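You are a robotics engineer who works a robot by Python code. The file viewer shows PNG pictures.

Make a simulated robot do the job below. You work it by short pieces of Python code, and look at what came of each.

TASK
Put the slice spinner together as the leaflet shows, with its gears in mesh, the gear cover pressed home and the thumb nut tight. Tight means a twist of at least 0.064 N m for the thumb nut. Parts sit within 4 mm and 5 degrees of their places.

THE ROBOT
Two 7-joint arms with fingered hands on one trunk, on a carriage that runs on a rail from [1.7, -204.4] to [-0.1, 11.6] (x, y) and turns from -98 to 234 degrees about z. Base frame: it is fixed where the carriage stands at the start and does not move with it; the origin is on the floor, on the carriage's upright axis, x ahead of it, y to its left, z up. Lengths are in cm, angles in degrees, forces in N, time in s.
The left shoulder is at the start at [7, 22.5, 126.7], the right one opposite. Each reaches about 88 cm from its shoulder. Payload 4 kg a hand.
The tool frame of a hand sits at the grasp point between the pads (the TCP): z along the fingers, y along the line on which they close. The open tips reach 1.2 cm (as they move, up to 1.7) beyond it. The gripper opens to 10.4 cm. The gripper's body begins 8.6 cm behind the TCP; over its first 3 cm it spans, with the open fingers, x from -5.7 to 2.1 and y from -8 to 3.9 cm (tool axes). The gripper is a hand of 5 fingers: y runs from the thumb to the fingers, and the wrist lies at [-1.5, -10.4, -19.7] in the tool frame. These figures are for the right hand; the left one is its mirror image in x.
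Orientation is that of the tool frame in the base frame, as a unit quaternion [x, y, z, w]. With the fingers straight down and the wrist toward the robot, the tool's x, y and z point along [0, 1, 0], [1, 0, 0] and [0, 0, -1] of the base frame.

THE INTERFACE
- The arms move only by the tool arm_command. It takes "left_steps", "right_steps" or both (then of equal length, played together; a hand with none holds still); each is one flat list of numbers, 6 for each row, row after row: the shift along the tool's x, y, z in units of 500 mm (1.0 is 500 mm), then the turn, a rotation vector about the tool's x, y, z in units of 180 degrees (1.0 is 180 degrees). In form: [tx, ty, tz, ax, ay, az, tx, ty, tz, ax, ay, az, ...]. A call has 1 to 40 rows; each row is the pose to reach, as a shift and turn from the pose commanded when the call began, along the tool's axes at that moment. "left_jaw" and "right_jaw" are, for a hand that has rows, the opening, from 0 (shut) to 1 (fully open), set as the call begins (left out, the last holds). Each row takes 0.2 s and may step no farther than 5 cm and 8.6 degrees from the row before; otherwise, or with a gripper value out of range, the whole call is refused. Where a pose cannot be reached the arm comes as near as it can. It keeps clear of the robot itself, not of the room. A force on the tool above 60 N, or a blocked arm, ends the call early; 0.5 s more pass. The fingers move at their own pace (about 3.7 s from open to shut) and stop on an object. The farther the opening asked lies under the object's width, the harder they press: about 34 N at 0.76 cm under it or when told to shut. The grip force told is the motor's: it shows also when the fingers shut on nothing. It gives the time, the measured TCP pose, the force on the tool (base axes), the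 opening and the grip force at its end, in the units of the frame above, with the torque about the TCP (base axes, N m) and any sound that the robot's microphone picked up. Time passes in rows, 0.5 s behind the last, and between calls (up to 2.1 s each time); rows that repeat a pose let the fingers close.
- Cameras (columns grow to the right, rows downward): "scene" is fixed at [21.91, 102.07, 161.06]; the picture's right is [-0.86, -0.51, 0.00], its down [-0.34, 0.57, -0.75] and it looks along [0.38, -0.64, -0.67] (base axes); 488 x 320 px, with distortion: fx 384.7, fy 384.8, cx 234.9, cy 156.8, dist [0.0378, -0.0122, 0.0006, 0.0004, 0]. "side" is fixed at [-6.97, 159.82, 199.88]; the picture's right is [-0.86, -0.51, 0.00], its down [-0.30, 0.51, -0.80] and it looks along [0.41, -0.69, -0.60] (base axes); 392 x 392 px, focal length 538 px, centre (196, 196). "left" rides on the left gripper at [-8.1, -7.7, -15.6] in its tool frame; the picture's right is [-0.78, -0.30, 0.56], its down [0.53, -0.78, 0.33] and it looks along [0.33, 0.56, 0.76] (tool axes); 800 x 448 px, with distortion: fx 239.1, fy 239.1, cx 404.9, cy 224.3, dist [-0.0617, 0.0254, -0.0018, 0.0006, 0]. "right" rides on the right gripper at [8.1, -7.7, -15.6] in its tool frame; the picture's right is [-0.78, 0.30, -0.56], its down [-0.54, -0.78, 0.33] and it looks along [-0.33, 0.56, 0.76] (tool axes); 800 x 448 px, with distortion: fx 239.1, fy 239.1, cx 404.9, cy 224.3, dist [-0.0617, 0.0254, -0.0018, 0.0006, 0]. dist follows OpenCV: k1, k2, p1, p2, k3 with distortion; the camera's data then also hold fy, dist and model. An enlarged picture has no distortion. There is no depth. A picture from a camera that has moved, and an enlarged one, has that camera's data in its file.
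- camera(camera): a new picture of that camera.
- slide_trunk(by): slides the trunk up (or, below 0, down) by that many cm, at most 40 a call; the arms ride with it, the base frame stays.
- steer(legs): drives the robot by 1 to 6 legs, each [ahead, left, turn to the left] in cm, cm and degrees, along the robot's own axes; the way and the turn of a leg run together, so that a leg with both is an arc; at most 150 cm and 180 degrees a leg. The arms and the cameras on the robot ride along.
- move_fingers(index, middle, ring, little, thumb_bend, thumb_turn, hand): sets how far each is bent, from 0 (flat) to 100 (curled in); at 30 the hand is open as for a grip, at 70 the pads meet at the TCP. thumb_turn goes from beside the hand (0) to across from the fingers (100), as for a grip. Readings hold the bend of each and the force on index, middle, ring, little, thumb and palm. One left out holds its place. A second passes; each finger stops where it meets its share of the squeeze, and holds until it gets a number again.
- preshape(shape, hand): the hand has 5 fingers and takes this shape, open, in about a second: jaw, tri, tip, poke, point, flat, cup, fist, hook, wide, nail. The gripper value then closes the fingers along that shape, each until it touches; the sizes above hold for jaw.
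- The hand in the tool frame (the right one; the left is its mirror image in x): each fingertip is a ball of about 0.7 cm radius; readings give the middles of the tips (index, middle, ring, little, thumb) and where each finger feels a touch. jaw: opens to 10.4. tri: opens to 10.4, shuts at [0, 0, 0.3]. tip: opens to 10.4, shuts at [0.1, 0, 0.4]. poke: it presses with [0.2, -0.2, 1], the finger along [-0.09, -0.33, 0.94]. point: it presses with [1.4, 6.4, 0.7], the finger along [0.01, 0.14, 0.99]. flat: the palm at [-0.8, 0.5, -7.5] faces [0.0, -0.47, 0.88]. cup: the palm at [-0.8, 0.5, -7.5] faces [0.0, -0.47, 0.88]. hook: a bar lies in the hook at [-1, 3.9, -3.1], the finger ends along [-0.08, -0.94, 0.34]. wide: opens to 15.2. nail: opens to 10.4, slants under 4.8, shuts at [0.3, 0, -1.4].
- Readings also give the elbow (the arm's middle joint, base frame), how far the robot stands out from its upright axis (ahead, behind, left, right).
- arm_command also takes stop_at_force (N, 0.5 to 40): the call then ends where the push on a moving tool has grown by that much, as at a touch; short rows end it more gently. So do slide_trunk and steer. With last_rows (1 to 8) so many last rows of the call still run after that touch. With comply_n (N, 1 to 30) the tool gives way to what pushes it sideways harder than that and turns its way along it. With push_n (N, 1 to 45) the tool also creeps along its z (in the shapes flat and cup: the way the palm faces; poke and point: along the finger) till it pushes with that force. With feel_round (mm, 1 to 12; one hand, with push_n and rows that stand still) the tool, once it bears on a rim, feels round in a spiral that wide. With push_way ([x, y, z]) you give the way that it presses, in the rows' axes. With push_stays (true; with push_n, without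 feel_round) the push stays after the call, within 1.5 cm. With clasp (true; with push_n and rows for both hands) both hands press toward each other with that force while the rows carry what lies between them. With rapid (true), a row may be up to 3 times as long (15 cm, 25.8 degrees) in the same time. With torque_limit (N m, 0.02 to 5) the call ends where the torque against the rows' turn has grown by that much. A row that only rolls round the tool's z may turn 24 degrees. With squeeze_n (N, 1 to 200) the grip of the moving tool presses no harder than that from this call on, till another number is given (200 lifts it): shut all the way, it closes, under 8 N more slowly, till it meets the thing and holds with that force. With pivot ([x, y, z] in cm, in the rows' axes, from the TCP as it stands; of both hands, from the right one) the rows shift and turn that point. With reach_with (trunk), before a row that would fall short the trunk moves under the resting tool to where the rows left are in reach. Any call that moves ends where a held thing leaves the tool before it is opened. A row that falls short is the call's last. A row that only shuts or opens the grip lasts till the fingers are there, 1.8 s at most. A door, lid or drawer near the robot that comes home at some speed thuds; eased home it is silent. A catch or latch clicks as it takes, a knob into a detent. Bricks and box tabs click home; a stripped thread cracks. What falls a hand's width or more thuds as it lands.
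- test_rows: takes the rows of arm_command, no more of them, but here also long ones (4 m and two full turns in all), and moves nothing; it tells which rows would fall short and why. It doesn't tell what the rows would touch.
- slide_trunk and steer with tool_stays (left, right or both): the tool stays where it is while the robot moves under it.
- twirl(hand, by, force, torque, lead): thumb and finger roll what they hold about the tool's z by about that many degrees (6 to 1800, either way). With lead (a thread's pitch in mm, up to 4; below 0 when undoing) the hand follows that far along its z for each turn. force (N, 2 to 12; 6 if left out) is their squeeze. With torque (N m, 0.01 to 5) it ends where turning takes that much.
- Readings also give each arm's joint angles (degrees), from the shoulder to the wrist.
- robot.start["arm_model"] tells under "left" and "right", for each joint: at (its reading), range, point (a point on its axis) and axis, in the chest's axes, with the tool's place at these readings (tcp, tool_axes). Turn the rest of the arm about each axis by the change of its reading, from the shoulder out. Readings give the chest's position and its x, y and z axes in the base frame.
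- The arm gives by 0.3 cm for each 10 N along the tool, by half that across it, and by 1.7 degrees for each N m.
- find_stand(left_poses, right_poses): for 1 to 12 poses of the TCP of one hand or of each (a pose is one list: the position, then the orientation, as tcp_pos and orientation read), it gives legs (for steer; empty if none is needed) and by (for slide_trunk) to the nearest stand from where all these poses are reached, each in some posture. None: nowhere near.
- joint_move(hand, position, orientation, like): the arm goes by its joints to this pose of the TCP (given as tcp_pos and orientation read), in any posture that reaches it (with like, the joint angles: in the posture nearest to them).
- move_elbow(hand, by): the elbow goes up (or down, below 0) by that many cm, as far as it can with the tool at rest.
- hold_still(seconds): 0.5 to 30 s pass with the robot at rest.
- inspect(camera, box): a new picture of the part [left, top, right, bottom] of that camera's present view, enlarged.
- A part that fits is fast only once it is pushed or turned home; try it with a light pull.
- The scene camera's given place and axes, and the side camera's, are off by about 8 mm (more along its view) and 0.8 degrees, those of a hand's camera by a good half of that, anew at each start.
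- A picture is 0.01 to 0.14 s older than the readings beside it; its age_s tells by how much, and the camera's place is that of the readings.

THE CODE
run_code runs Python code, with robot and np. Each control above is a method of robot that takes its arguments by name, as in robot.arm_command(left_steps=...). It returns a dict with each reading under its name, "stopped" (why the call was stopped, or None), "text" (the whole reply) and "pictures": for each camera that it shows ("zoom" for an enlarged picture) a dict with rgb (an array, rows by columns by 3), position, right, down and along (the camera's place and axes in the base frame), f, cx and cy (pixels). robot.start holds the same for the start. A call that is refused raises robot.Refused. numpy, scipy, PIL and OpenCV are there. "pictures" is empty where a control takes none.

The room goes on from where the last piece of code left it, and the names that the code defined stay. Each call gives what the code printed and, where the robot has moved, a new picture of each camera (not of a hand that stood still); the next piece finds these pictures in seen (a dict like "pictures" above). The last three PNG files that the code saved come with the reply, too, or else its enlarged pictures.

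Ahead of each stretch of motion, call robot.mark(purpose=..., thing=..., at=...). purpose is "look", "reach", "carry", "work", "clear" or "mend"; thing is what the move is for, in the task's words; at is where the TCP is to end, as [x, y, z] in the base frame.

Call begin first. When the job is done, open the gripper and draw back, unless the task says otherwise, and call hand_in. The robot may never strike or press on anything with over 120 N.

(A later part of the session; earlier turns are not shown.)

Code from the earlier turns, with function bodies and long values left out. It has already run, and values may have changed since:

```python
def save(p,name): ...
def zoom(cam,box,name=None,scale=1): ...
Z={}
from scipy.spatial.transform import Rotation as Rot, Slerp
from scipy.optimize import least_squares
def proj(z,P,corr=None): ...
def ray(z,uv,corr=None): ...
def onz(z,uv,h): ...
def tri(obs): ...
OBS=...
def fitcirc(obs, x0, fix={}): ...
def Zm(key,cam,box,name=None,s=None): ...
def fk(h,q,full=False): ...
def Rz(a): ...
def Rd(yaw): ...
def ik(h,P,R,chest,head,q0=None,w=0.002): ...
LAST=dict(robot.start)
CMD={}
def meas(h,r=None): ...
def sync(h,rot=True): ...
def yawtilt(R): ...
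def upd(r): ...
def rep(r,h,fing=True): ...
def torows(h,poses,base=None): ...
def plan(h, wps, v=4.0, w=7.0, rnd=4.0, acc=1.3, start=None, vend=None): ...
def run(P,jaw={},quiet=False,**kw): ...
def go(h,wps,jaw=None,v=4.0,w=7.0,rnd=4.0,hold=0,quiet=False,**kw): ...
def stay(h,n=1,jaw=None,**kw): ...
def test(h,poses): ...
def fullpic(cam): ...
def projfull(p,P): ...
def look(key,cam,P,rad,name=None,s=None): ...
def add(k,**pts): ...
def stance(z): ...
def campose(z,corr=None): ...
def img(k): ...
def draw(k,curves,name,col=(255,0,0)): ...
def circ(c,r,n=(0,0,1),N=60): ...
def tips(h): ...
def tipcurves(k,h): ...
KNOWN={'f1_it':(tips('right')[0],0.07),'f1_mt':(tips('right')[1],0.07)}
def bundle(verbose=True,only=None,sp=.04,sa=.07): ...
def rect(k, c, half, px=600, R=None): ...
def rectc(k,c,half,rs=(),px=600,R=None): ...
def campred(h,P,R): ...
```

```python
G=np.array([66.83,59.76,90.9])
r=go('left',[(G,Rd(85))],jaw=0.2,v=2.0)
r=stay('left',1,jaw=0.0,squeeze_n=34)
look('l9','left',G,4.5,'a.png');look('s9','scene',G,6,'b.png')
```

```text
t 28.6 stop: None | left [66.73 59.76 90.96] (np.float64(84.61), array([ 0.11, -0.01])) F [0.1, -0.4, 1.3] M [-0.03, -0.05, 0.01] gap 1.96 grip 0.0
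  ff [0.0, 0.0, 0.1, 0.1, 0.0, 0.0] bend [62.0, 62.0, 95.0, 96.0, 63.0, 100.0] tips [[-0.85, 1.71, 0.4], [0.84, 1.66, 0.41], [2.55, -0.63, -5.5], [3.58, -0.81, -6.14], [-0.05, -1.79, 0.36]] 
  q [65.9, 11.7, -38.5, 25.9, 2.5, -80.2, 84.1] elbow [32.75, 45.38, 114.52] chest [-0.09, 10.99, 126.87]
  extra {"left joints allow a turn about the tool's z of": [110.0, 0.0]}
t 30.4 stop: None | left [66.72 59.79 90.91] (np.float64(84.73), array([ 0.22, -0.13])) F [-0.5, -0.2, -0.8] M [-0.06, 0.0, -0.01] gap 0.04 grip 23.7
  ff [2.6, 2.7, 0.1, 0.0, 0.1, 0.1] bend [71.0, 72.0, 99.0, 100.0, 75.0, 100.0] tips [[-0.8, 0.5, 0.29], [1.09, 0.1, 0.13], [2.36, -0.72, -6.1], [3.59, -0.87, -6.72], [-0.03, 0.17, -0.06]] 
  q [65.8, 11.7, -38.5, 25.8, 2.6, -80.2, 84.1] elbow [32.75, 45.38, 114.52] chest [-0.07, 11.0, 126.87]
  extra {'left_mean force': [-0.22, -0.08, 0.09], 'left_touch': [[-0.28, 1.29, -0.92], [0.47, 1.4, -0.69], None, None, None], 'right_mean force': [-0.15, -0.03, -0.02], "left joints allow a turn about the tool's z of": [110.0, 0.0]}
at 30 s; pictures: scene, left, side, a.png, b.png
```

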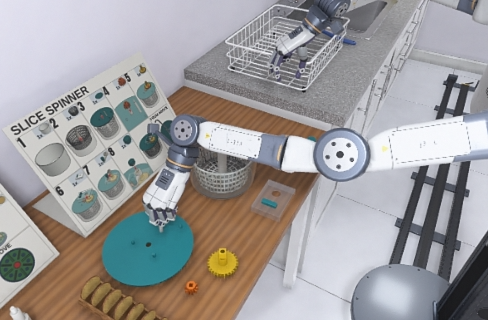

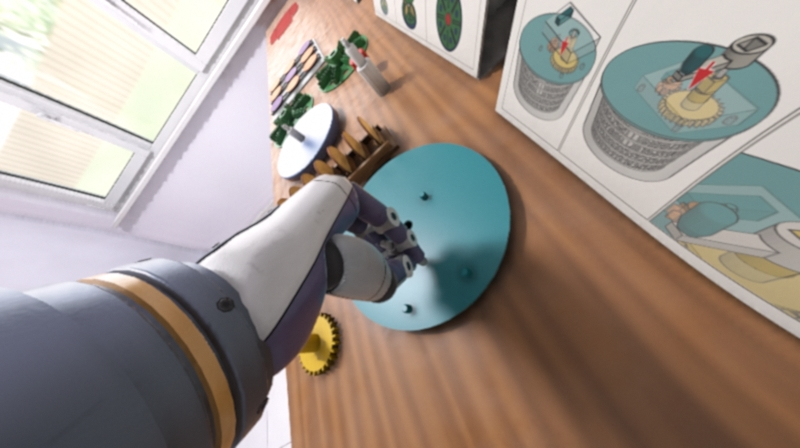

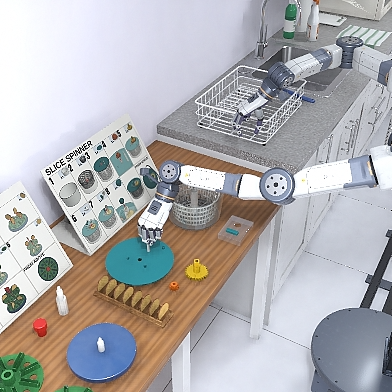

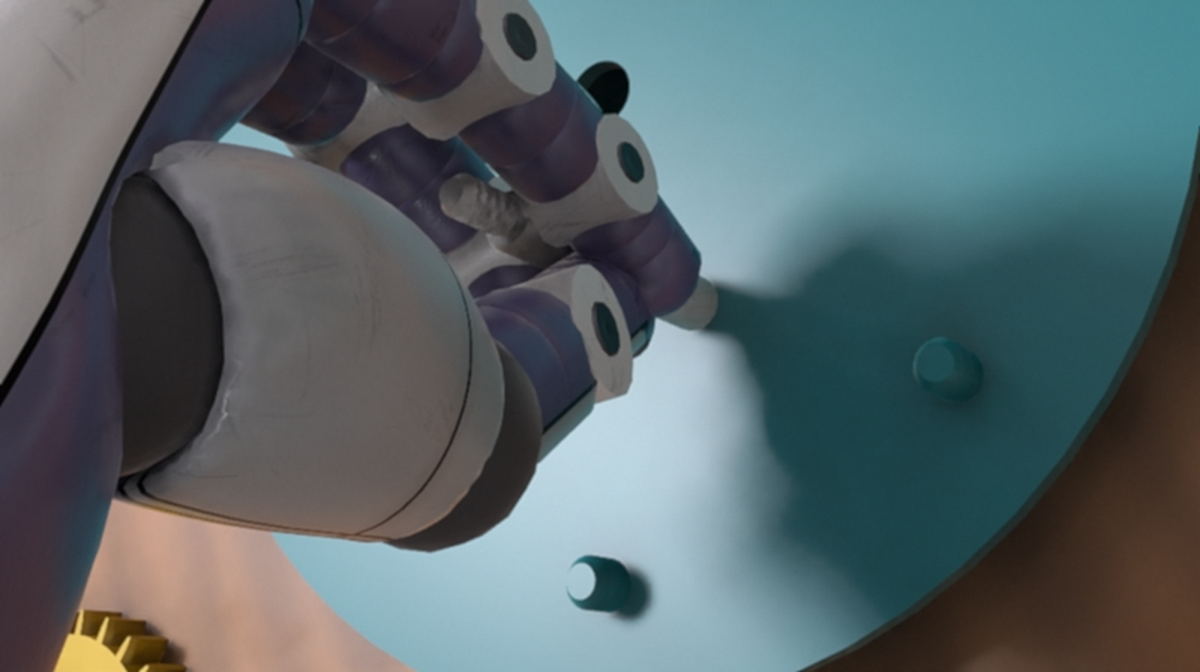

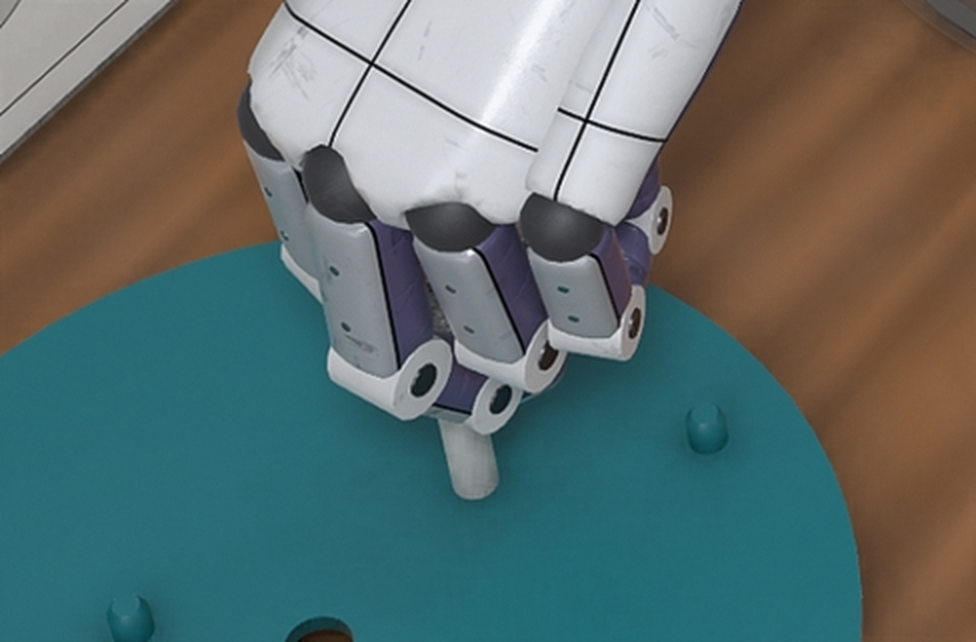

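```python
robot.mark(purpose='mend',thing='lid',at=[66.8,58.4,87.8])
r=upd(robot.preshape(shape='tip',hand='left'));rep(r,'left')
look('l10','left',[66.9,60.5,88],7.5,'a.png');look('s10','scene',[66.9,62,90],11,'b.png');look('s10b','scene',[66,51,102],11,'c.png')
```

```text
t 31.3 stop: None | left [66.73 59.79 91.01] (np.float64(84.73), array([ 0.23, -0.01])) F [-0.1, 0.2, -0.5] M [-0.01, -0.03, 0.04] gap 9.61 grip 0.2
  ff [0.0, 0.0, 0.0, 0.0, 0.0, 0.0] bend [33.0, 91.0, 96.0, 97.0, 32.0, 98.0] tips [[-0.1, 5.28, 0.37], [0.92, -0.57, -4.37], [2.44, -0.7, -5.77], [3.64, -0.94, -6.32], [0.13, -5.58, 0.24]] 
  q [65.9, 11.8, -38.5, 25.9, 2.5, -80.2, 84.1] elbow [32.52, 45.34, 114.59] chest [-0.09, 10.99, 126.87]
at 37 s; pictures: scene, left, side, a.png, b.png, c.png
```

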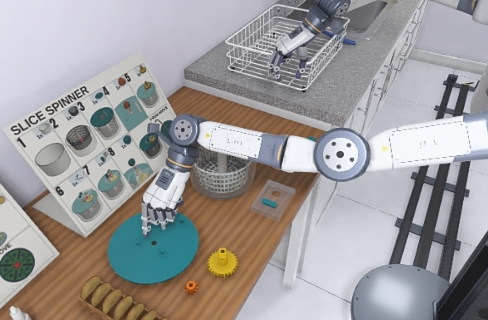

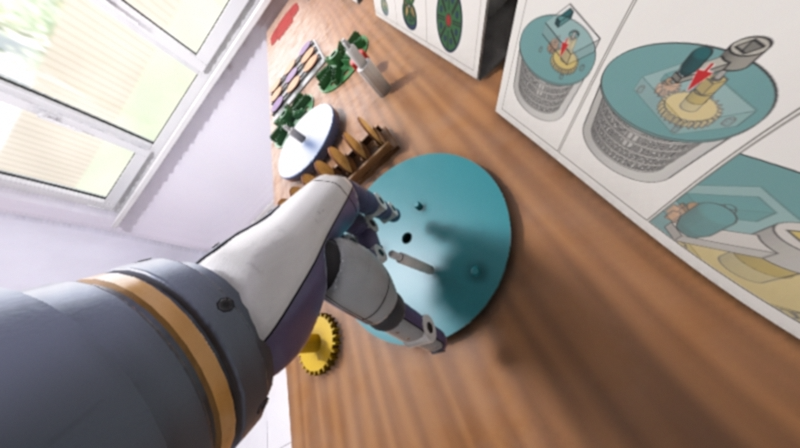

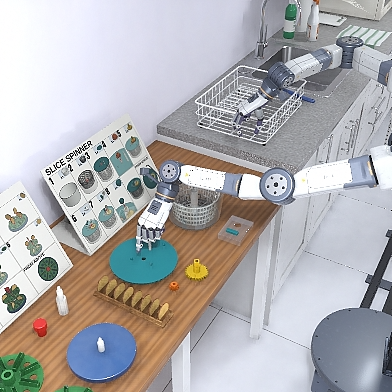

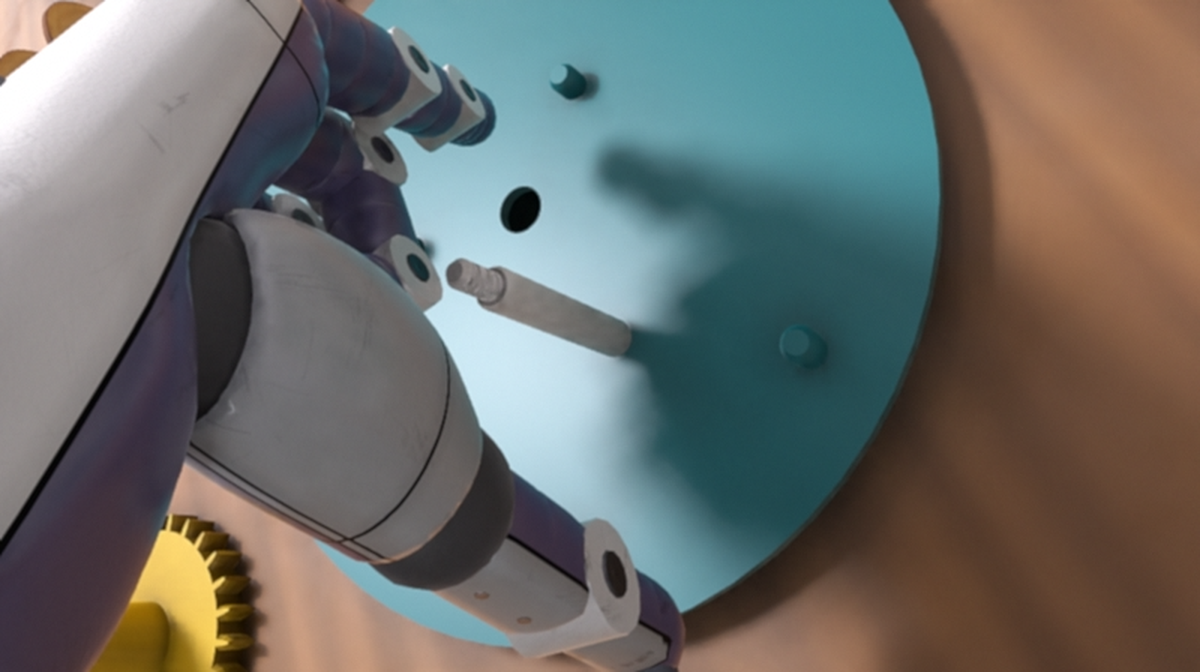

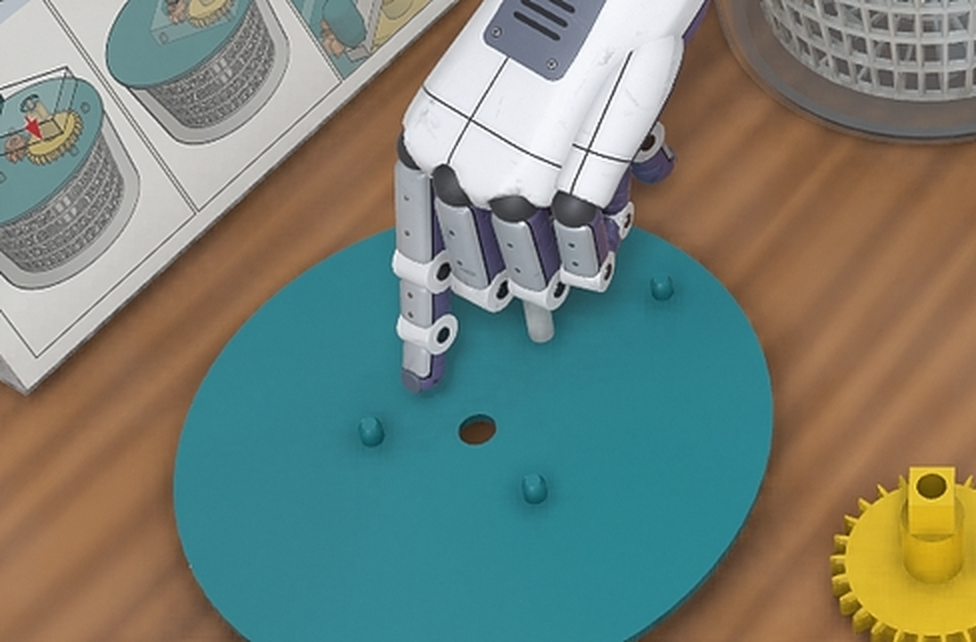

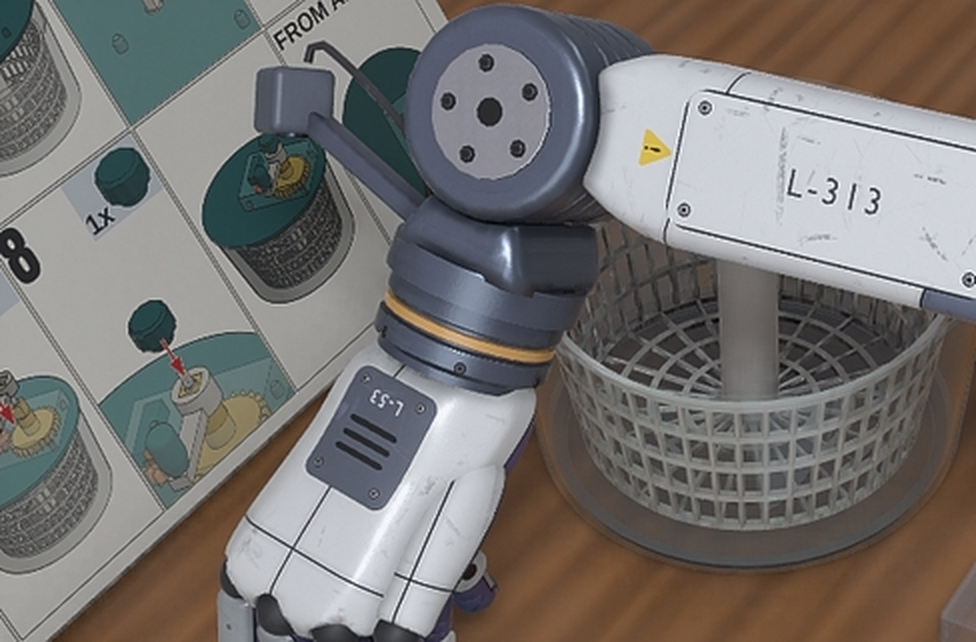

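```python
LIDM={'hole':(0,0,0),'post_base':(4.54,0,0),'post_top':(4.54,0,6.22),'post_sh':(4.54,0,5.05),'a':(7.8,3.2,.8),'b':(7.8,-3.2,.8),'c':(-1.6,-3.2,.8),'d':(-1.6,3.2,.8)}
def fitpose(model,obs,p0,R0_,flat=False,prior=None):
    def unpack(x):
        if flat: return np.array([x[0],x[1],p0[2]]),Rz(x[2])@R0_
        return x[:3],Rot.from_rotvec(np.radians(x[3:])).as_matrix()@R0_
    def res(x):
        p,R=unpack(x);o=[]
        for k,d in obs.items():
            for n,uv in d.items(): o.append(proj(k,p+R@np.array(model[n]))-uv)
        if prior: o.append(prior(p,R))
        return np.concatenate(o)
    r=least_squares(res,[p0[0],p0[1],0] if flat else [*p0,0,0,0]);p,R=unpack(r.x)
    print('pos',p,'yaw',np.degrees(np.arctan2(R[1,0],R[0,0])).round(2),'normal lean',np.degrees(R[:2,2]),'res',np.round(r.fun,1))
    return p,R
o={}
for n,m in dict(lid_hole='hole',post_base='post_base',post_top='post_top',peg_a='a',peg_b='b',peg_c='c',peg_d='d').items():
    for k,uv in OBS[n].items(): o.setdefault(k,{})[m]=uv
fitpose(LIDM,o,[67,64.4,87.09],Rz(-92.6))
Lp,LR=fitpose(LIDM,{'l10':{'hole':(520,209),'a':(795,342),'d':(558,74),'post_top':(455,273)},'s10':{'hole':(477,429),'b':(661,279),'c':(534,479),'d':(370,421)}},[67,64.4,87.09],Rz(-92.6),flat=True)
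print(Lp+LR@LIDM['post_base'])
```

```text
pos [67.   64.4  87.08] yaw -92.6 normal lean [-0.06 -0.08] res [ 0.6 -0.1  0.7 -1.1  0.3  0.5 -1.5 -0.2 -1.2  0.   0.7  0.4  0.9  1.2 -0.1 -0.6 -0.1  1.8 -1.2 -1.  -0.2 -0.1  0.8 -1.1  0.1  0.8 -0.4  0.2  0.1 -0.2  1.
  1.3  0.8  0.9 -0.   0.3 -1.   0.  -1.9 -1.1 -0.3  0.3  0.7  0.8  0.7  0.3  0.8 -0.2  1.1  1.   1.   0.9 -0.3  0.2 -0.1  1.4  0.3 -0.4  0.2  0.2  1.1 -1.6
  0.1  0.2 -0.5  0.  -0.5 -1.2  1.  -0.9 -2.2 -2.8 -0.1  0.4  1.4  0.3 -0.3  0.8  0.3  1.6]
pos [66.12 64.62 87.09] yaw -81.09 normal lean [0. 0.] res [ 2.1 -0.4  0.6  0.6  2.4  0.7  1.4 -2.3  2.6  1.7  1.8  0.9  0.6  2.4  2.1  3.1]
[66.82 60.13 87.09]
at 37 s; pictures: none, as the robot has not moved
```

```python
def Rx(a): return Rot.from_euler('x',a,degrees=True).as_matrix()
def Ry(a): return Rot.from_euler('y',a,degrees=True).as_matrix()
RG=Rd(99)@Rx(-11);print(RG)   # y axis should point slightly up
post=np.array([66.82,60.13])
G=np.array([*post,91.15])-RG@np.array([0,0,0.35]);print(G)
test('left',[(G,RG)])
for hd in (10,4,0,-3):
    q=LAST['left_joint angles']
    for P_,R_ in [(G,RG),(G+[0,0,15],RG),([62,33.5,106],Rd(50)@Rx(-11)),([62,33.5,101],Rd(50)@Rx(-11))]:
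        q,e,el=ik('left',P_,R_,LAST['chest position'],hd,q);print(hd,np.round(q),round(e,2),el)
```

```text
[[-0.99 -0.15 -0.03]
 [-0.16  0.97  0.19]
 [ 0.    0.19 -0.98]]
[66.83 60.06 91.49]
left hand would fall short: row 1 (row 1: the arm is stretched; short by 0.4 cm and 10.0 degrees; the last pose is in reach with the trunk moved by -10.0 cm; with reach_with the robot looks for a place from which the rows are in reach)
left fingertips at the last pose, as now bent (base frame): [[65.9, 65.6, 92.2], [66.1, 58.8, 96.1], [64.6, 58.1, 96.9], [63.4, 57.7, 97.5], [67.7, 54.4, 90.3]]
10 [ 72.   3. -44.   7.  -5. -81. 101.] 1.62 [ 35.19  40.24 117.79]
10 [ 81.   7. -43.  19.  -5. -97.  90.] 0.0 [ 35.68  42.68 122.81]
10 [  61.   13.  -55.   88.    5. -112.   78.] 0.0 [ 31.27  45.26 111.5 ]
10 [  56.   13.  -57.   87.    3. -108.   81.] 0.0 [ 29.94  45.29 109.28]
4 [ 68.  12. -42.  17.  -4. -87. 100.] 0.0 [ 36.48  41.97 115.71]
4 [  73.   20.  -41.   40.   -3. -107.   90.] 0.0 [ 35.9   46.56 118.78]
4 [  68.   26.  -66.   94.   21. -113.   91.] 0.0 [ 33.77  49.15 115.97]
4 [  64.   26.  -69.   93.   18. -109.   94.] 0.0 [ 32.83  49.12 113.75]
0 [ 61.  21. -39.  33.  -4. -94.  99.] 0.0 [ 35.73  44.78 112.66]
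0 [  69.   27.  -38.   48.   -3. -111.   89.] 0.0 [ 36.24  47.86 117.21]
0 [  71.   33.  -70.   99.   27. -113.   96.] 0.0 [ 35.03  50.47 117.88]
0 [  67.   33.  -73.   97.   24. -109.   99.] 0.0 [ 34.28  50.41 115.7 ]
-3 [ 57.  27. -36.  40.  -3. -97.  99.] 0.0 [ 35.59  45.95 111.44]
-3 [  66.   32.  -36.   53.   -3. -113.   89.] 0.0 [ 36.49  48.65 116.35]
-3 [  72.   38.  -73.  101.   30. -113.   99.] 0.0 [ 35.85  51.16 118.98]
-3 [  68.   38.  -75.  100.   27. -109.  102.] 0.0 [ 35.21  51.09 116.85]
at 39 s; pictures: scene, side
```

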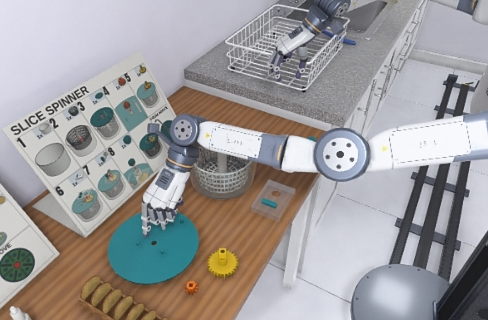

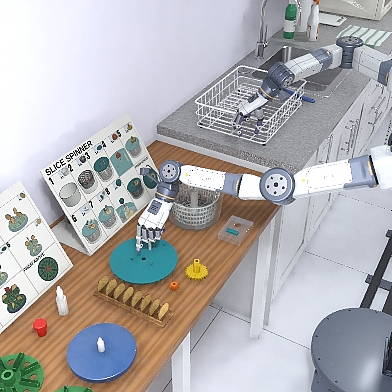

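```python
robot.mark(purpose='reach',thing='lid',at=list(G))
r=upd(robot.steer(legs=[[0,0,-7]],tool_stays='both'));rep(r,'left');rep(r,'right');print(r['robot x, y, heading'])
sync('left');sync('right')
r=go('left',[(G,RG)],jaw=0.24,w=3.0)
look('l11','left',G,4.5,'a.png');look('s11','scene',G,6,'b.png');draw('l11',tipcurves('l11','left')+[[Lp+LR@LIDM['post_base'],Lp+LR@LIDM['post_top']]],'a.png')
```

```text
t 42.1 stop: None | left [66.73 59.82 91.04] (np.float64(84.96), array([ 0.23, -0.01])) F [1.3, -0.1, -0.7] M [0.0, -0.01, 0.0] gap 9.48 grip 0.0
  ff [0.1, 0.0, 0.1, 0.0, 0.1, 0.1] bend [32.0, 93.0, 95.0, 96.0, 33.0, 97.0] tips [[0.02, 5.44, 0.36], [0.84, -0.39, -4.71], [2.53, -0.71, -5.62], [3.68, -0.82, -6.24], [-0.01, -5.97, 0.17]] 
  q [56.9, 24.5, -34.0, 44.0, 4.1, -88.6, 84.9] elbow [32.02, 48.45, 111.01] chest [-0.09, 10.98, 126.87]
t 42.1 stop: None | right [ 59.88   7.92 105.13] (np.float64(39.95), array([-0.05, -0.1 ])) F [0.2, 0.3, -0.3] M [-0.01, -0.02, -0.03] gap 4.4 grip 0.0
  ff [0.0, 0.1, 0.1, 0.0, 0.0, 0.0] bend [53.0, 53.0, 95.0, 96.0, 53.0, 100.0] tips [[0.88, 2.88, 0.38], [-0.78, 2.93, 0.44], [-2.47, -0.68, -5.6], [-3.73, -0.82, -6.2], [-0.01, -2.99, 0.26]] 
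  q [87.4, 36.2, -89.8, 98.2, -110.1, 56.1, -149.3] elbow [37.67, -28.27, 125.28] chest [-0.09, 10.98, 126.87]
[-0.32, 11.22, 3.1]
t 45.0 stop: None | left [66.88 60.23 91.33] (np.float64(98.91), array([-1.43, 11.1 ])) F [-0.2, -0.2, 0.5] M [-0.01, -0.02, 0.03] gap 2.57 grip 0.1
  ff [0.1, 0.1, 0.1, 0.0, 0.0, 0.0] bend [60.0, 93.0, 95.0, 96.0, 60.0, 100.0] tips [[-0.01, 1.93, 0.36], [0.84, -0.39, -4.71], [2.53, -0.71, -5.62], [3.61, -0.81, -6.19], [0.01, -2.15, 0.29]] 
  q [65.2, 14.9, -39.2, 22.9, -6.5, -89.4, 99.4] elbow [36.12, 43.16, 114.16] chest [-0.08, 10.99, 126.87]
  extra {"left joints allow a turn about the tool's z of": [150.0, 0.0]}
at 45 s; pictures: scene, left, side, b.png, a.png
```

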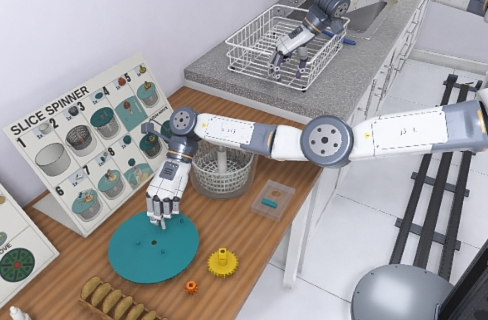

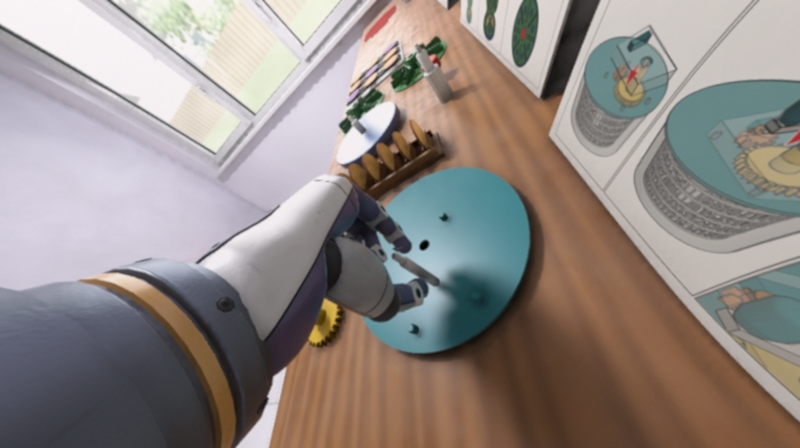

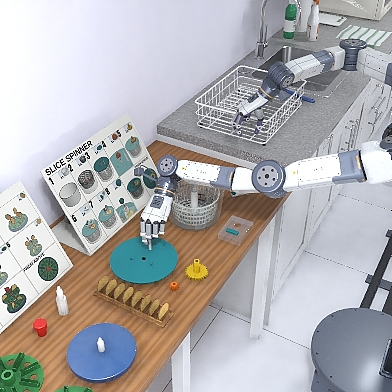

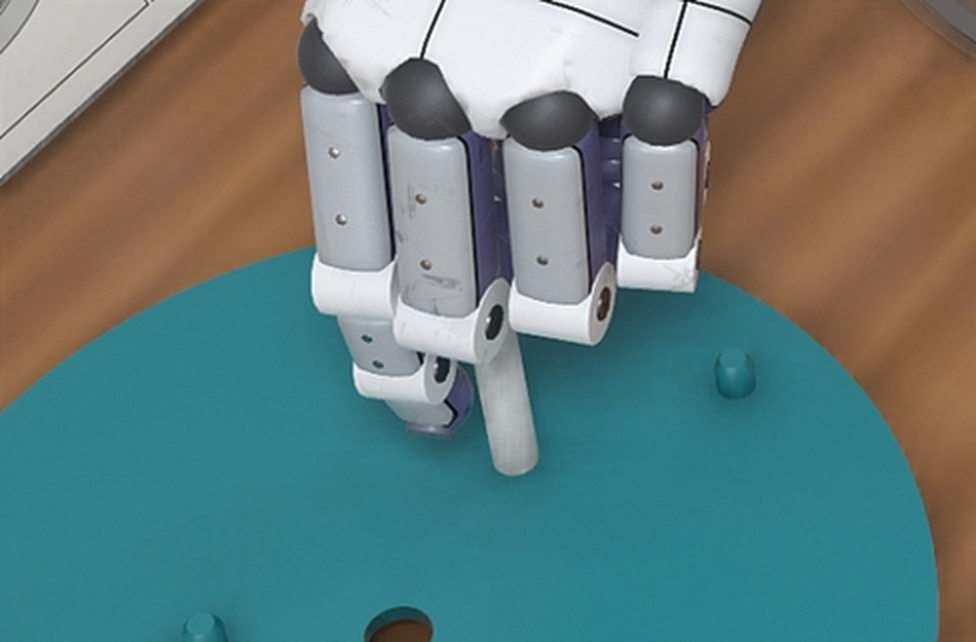

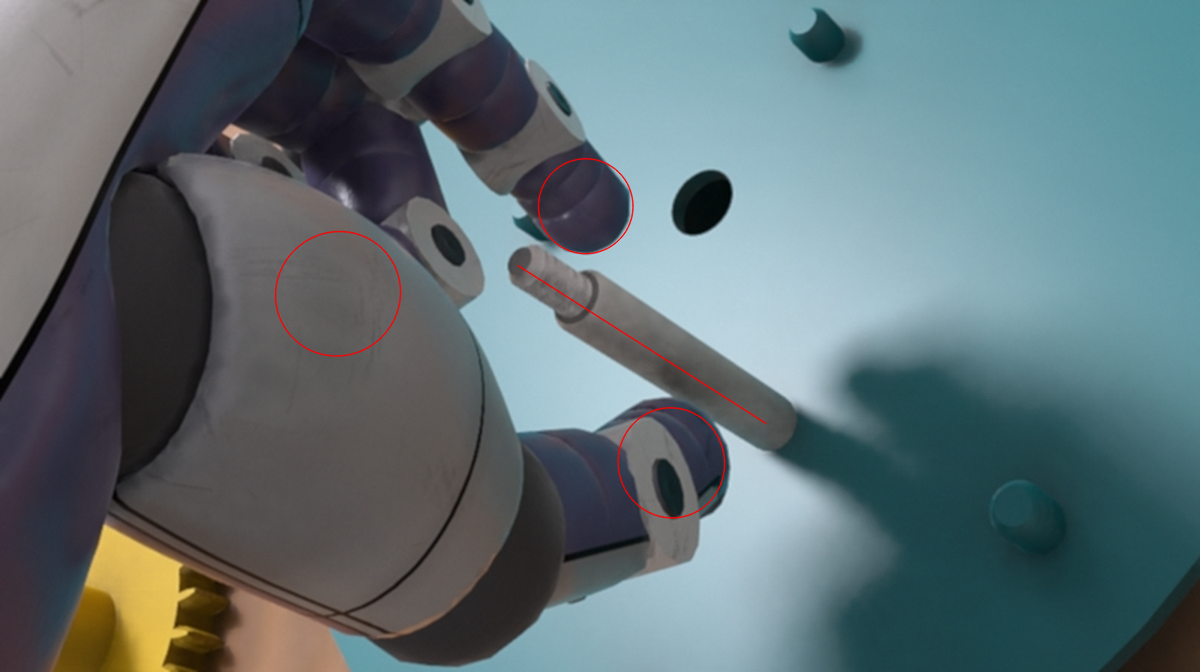

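```python
r=stay('left',3,jaw=0.0,squeeze_n=15)
look('l12','left',G,4.5,'a.png')
if r['left_finger forces'][4]>7 and r['left_finger forces'][0]>7:
    robot.mark(purpose='carry',thing='lid',at=[62,33.5,101])
    r=go('left',[(G+[0,0,2.5],RG)],v=0.7,hold=3)
    look('l13','left',G+[0,0,-1],7.5,'b.png');look('s13','scene',[66.3,63,90],11,'c.png')
```

```text
t 47.1 stop: None | left [66.93 60.04 91.39] (np.float64(98.78), array([-1.53, 10.98])) F [0.0, -0.3, 0.7] M [0.0, 0.02, -0.02] gap 0.49 grip 14.8
  ff [13.4, 0.1, 0.0, 0.0, 13.5, 0.1] bend [69.0, 99.0, 100.0, 100.0, 67.0, 100.0] tips [[-0.09, 0.79, 0.32], [0.82, -0.34, -5.58], [2.5, -0.56, -6.53], [3.63, -0.71, -6.9], [0.03, -1.14, 0.21]] 
  q [65.2, 14.9, -39.2, 22.9, -6.4, -89.4, 99.4] elbow [36.12, 43.16, 114.16] chest [-0.07, 11.0, 126.87]
  extra {'left_mean force': [0.03, 0.13, -0.1], 'left_touch': [[-0.01, 0.32, 0.26], None, None, None, [-0.08, -0.65, 0.33]], 'right_mean force': [0.05, -0.04, -0.27], "left joints allow a turn about the tool's z of": [150.0, 0.0]}
t 49.1 stop: None | left [66.82 60.19 93.84] (np.float64(98.78), array([-1.53, 10.98])) F [-0.3, 0.3, -1.7] M [-0.04, -0.02, -0.01] gap 0.46 grip 15.0
  ff [14.1, 0.0, 0.0, 0.1, 14.0, 0.0] bend [69.0, 100.0, 100.0, 100.0, 67.0, 100.0] tips [[-0.17, 0.73, 0.41], [0.81, -0.18, -5.81], [2.52, -0.49, -6.53], [3.71, -0.56, -6.99], [0.15, -1.06, 0.19]] 
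  q [64.8, 17.0, -38.6, 29.4, -6.3, -94.1, 97.3] elbow [35.57, 44.14, 114.05] chest [-0.06, 11.01, 126.87]
  extra {'left_mean force': [-0.2, 0.44, -1.24], 'left_touch': [[-0.07, 0.43, 0.27], None, None, None, [0.04, -0.66, 0.43]], 'right_mean force': [0.09, 0.24, -0.2], "left joints allow a turn about the tool's z of": [150.0, 0.0]}
at 49 s; pictures: scene, left, side, a.png, b.png, c.png
```

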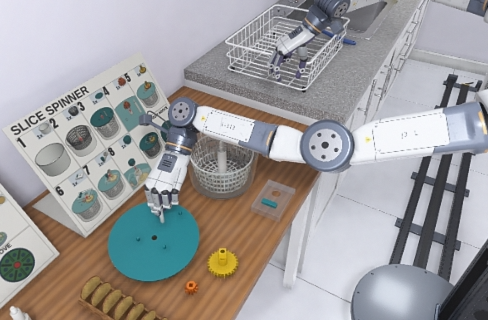

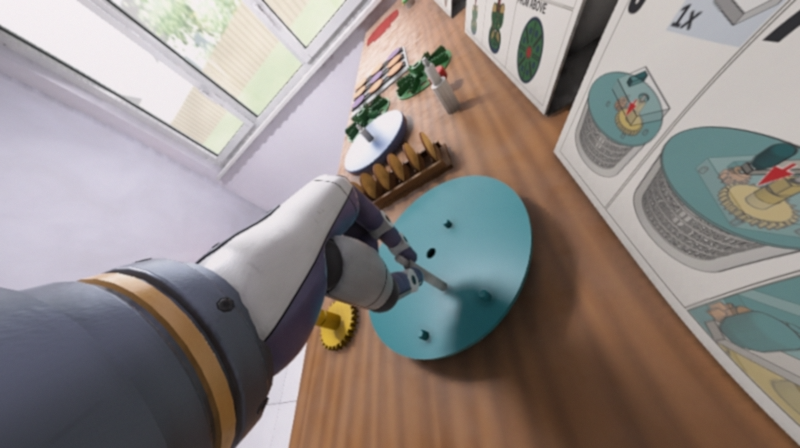

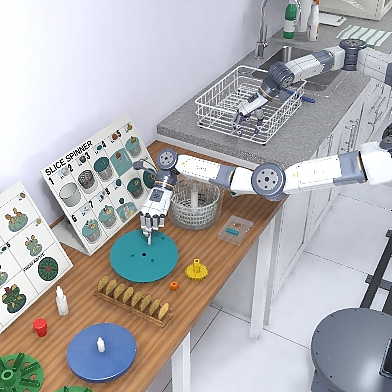

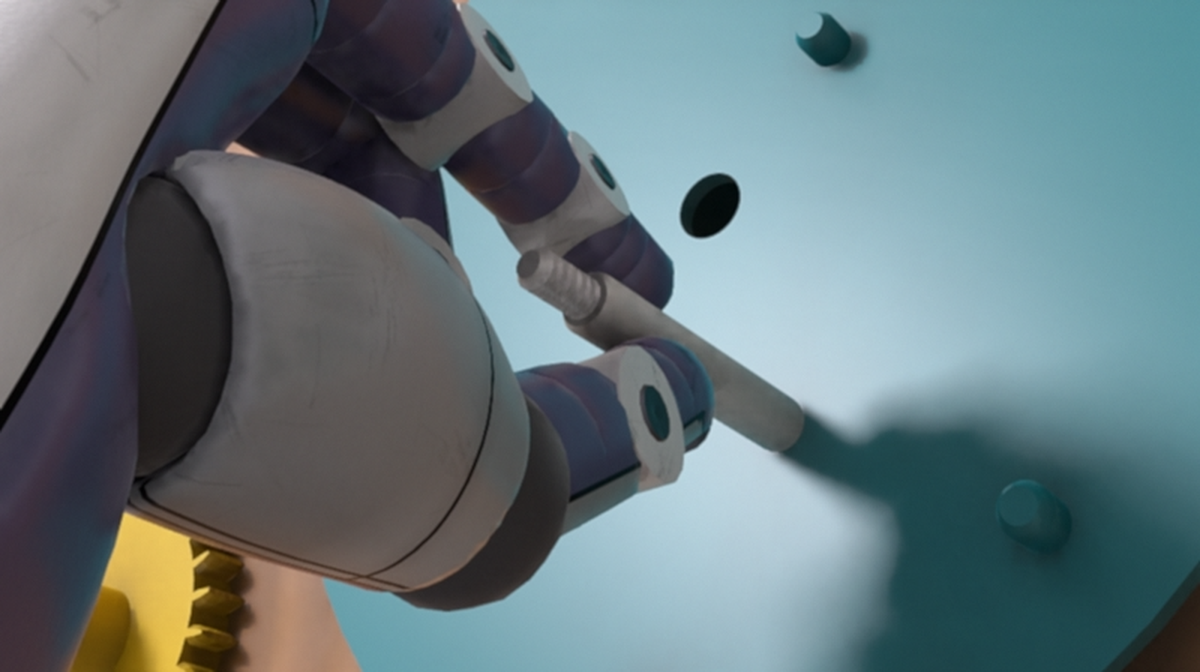

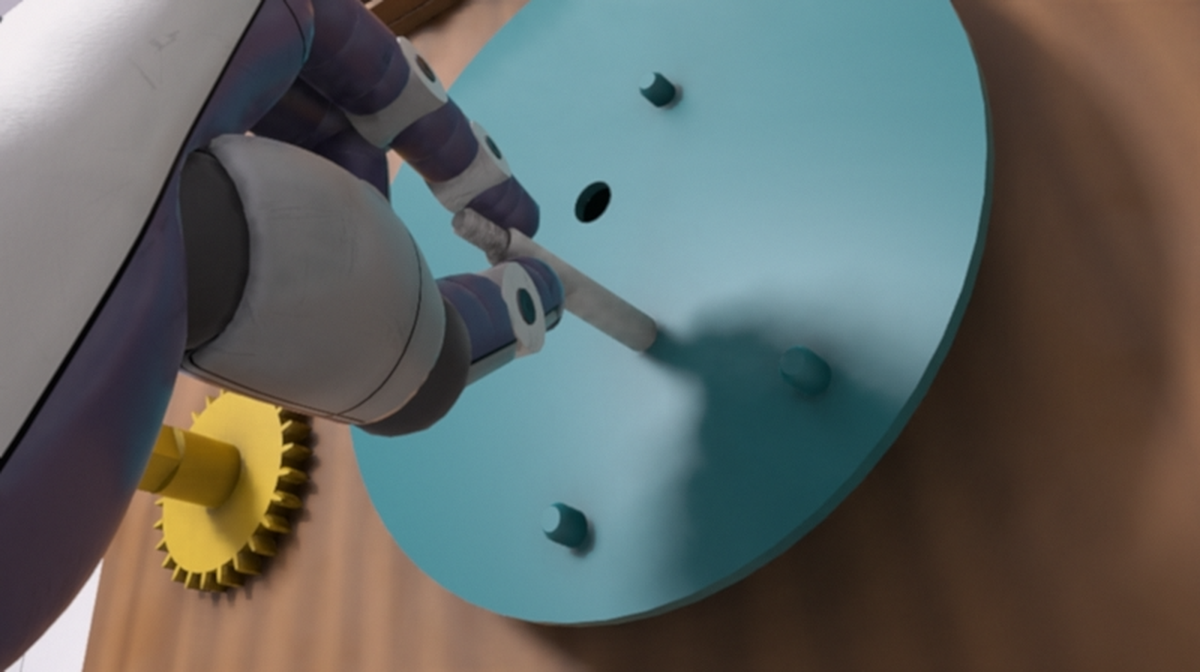

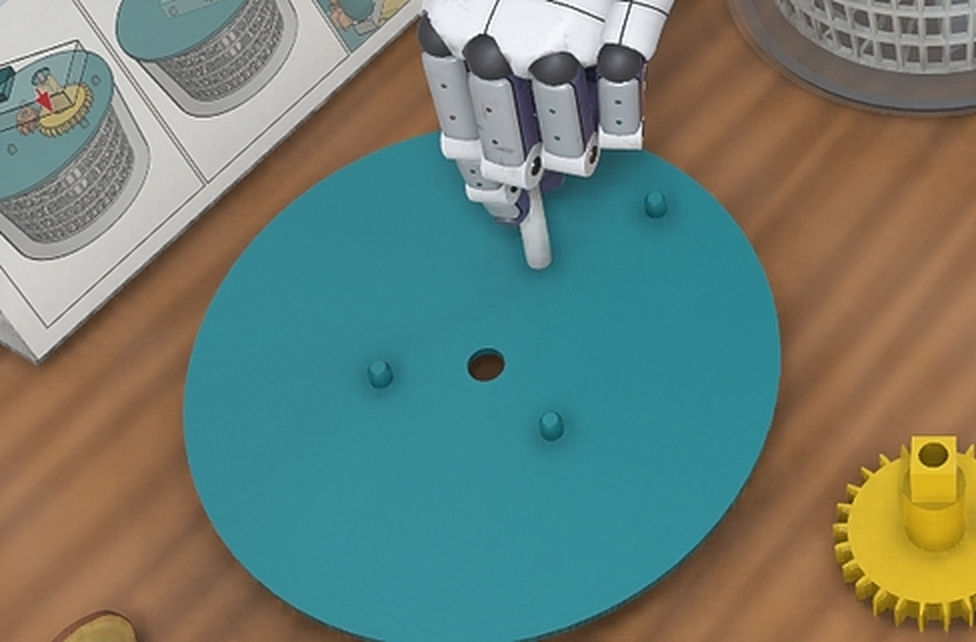

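```python
Lp,LR=fitpose(LIDM,{'l13':{'hole':(593,202),'a':(792,361),'b':(550,519),'d':(646,81),'post_top':(462,221)},'s13':{'hole':(486,364),'b':(654,196),'c':(551,417),'d':(378,365)}},Lp,LR)
print('lowest skirt point',min((Lp+LR@np.array([9.6*np.cos(t),9.6*np.sin(t),-1.2]))[2] for t in np.linspace(0,6.28,60)))
p,R=meas('left');print('post in tool',R.T@(Lp+LR@LIDM['post_sh']-p),R.T@LR[:,2])
```

```text
pos [66.29 64.12 88.5 ] yaw -76.29 normal lean [-5.47  5.27] res [-1.2  0.2  0.4  1.4  1.5 -0.1  0.   0.4 -1.4 -1.2 -0.1 -0.3 -0.4  0.3 -1.2 -0.1  0.4  0.9]
lowest skirt point 86.03454973095256
post in tool [-0.05  0.04 -0.17] [ 0.08  0.3  -0.95]
at 49 s; pictures: none, as the robot has not moved
```

```python
def toolray(k,uv,zt=None,xt=None):
    p,R=Z[k]['tool'];c,d=ray(k,uv);c=R.T@(c-p);d=R.T@d
    return c+d*((zt-c[2])/d[2] if zt is not None else (xt-c[0])/d[0])
for n,a,b,xt in [('thumb cap',(655,412),(526,305),-1),('idx cap',(602,170),(494,148),-1),('post top',(529,265),(462,221),0)]:
    print(n,toolray('l12',a,xt=xt),toolray('l13',b,xt=xt))
fitpose(LIDM,{'l12':{'hole':(710,206),'a':(1019,506),'d':(809,27),'post_top':(529,265)}},Lp,LR)
r=upd(robot.hold_still(seconds=1.5));rep(r,'left')
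look('l14','left',G+[0,0,-1],7.5,'b.png');look('s14','scene',[66.3,63,90],11,'c.png')
```

```text
thumb cap [-1.   -2.11 -1.68] [-1.   -2.13 -1.79]
idx cap [-1.    1.68 -0.83] [-1.    1.69 -0.83]
post top [ 0.    0.46 -1.76] [ 0.    0.33 -1.31]
pos [66.2  64.58 87.01] yaw -80.36 normal lean [-0.18  0.11] res [ 0.1  0.4 -0.1  0.1 -0.1 -0.4  0.1 -0.1]
t 50.6 stop: None | left [66.82 60.18 93.84] (np.float64(98.78), array([-1.53, 10.98])) F [0.4, 0.3, -1.3] M [-0.04, 0.0, 0.0] gap 0.46 grip 15.4
  ff [14.1, 0.1, 0.0, 0.0, 13.9, 0.0] bend [69.0, 100.0, 100.0, 100.0, 67.0, 100.0] tips [[-0.17, 0.73, 0.41], [0.81, -0.18, -5.81], [2.52, -0.49, -6.53], [3.71, -0.56, -6.99], [0.15, -1.06, 0.19]] 
  q [64.8, 17.0, -38.6, 29.4, -6.3, -94.1, 97.3] elbow [35.57, 44.14, 114.05] chest [-0.06, 11.01, 126.87]
  extra {'left_mean force': [-0.19, -0.09, -1.68], 'left_touch': [[-0.1, 0.38, 0.28], None, None, None, [-0.01, -0.58, 0.39]], 'right_mean force': [-0.2, -0.07, -0.21]}
at 51 s; pictures: scene, side, b.png, c.png
```

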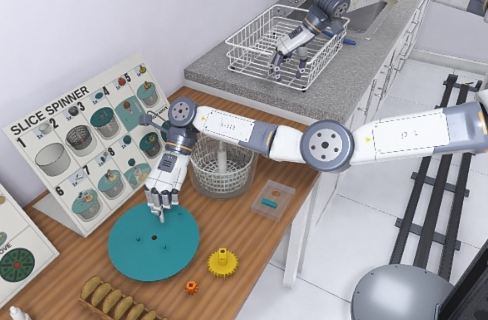

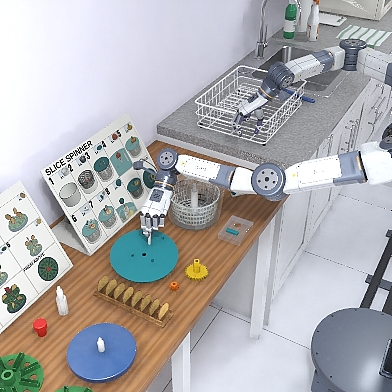

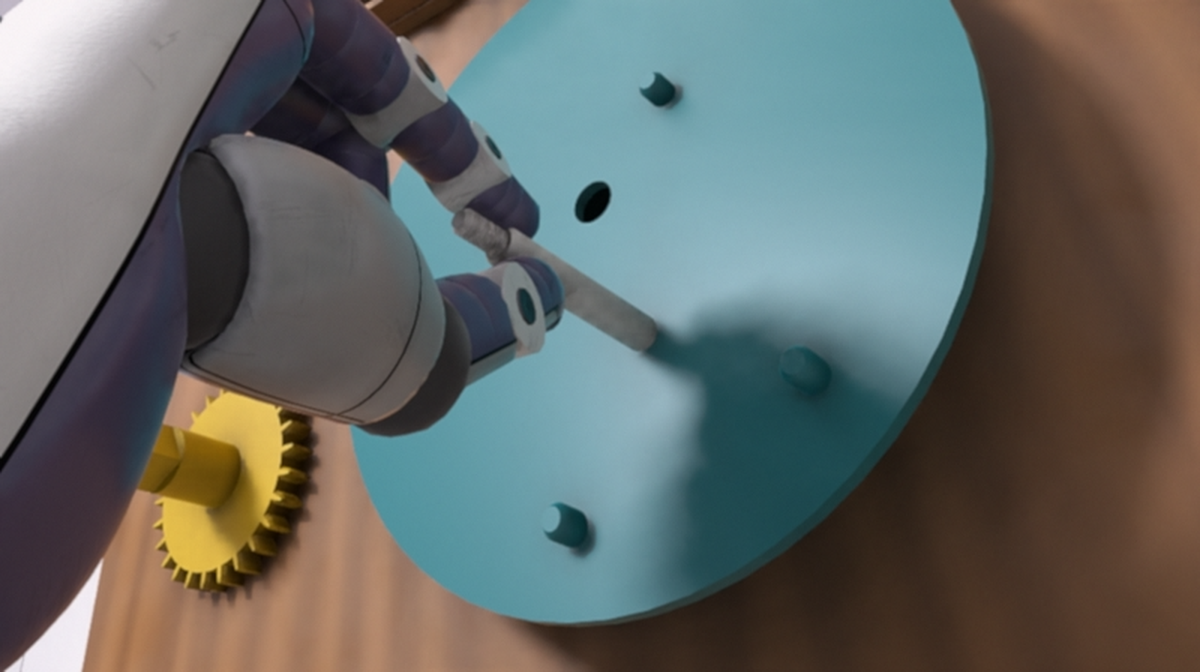

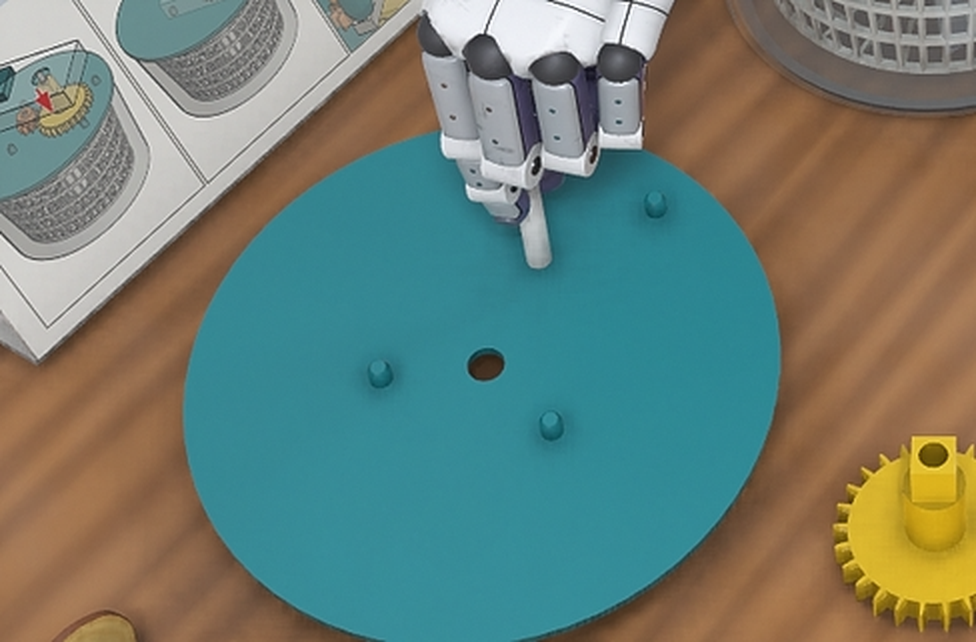

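```python
robot.mark(purpose='mend',thing='lid',at=list(G+[0,0,-0.9]))
print('middle DIP cap',toolray('l11',(448,244),xt=0.1))
P=[(G+[0,0,dz],RG) for dz in (2.2,1.75,1.3,0.9,0.6,0.3,0.0,-0.3,-0.6,-0.9)]
r=run({'left':P},stop_at_force=7)
look('l15','left',G+[0,0,-3],7.5,'b.png');look('s15','scene',[66.3,63,90],11,'c.png')
```

```text
middle DIP cap [ 0.1   0.24 -3.38]
t 52.8 stop: stopped in row 8 (left hand): the force on the tool changed by as much as was asked; the commanded pose now lies on the row's line, as far along as the tool got | left [66.83 60.11 92.13] (np.float64(98.77), array([-1.65, 11.08])) F [0.7, 0.7, 1.3] M [-0.03, 0.0, -0.04] gap 0.34 grip 15.5
  ff [14.6, 0.0, 0.1, 0.0, 14.3, 0.0] bend [69.0, 100.0, 100.0, 100.0, 68.0, 100.0] tips [[-0.08, 0.74, 0.45], [0.81, -0.18, -5.81], [2.48, -0.43, -6.53], [3.76, -0.45, -6.97], [-0.01, -1.07, 0.28]] 
  q [65.0, 15.3, -38.6, 24.6, -6.9, -90.6, 98.7] elbow [35.9, 43.19, 114.19] chest [-0.11, 10.99, 126.86]
  extra {'left_touch': [[-0.1, 0.39, 0.31], None, None, None, [-0.04, -0.59, 0.45]], "left joints allow a turn about the tool's z of": [150.0, 0.0], 'stopped in row 8 (left hand)': "the force on the tool changed by as much as was asked; the commanded pose now lies on the row's line, as far along as the tool got"}
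at 53 s; pictures: scene, left, side, b.png, c.png
```

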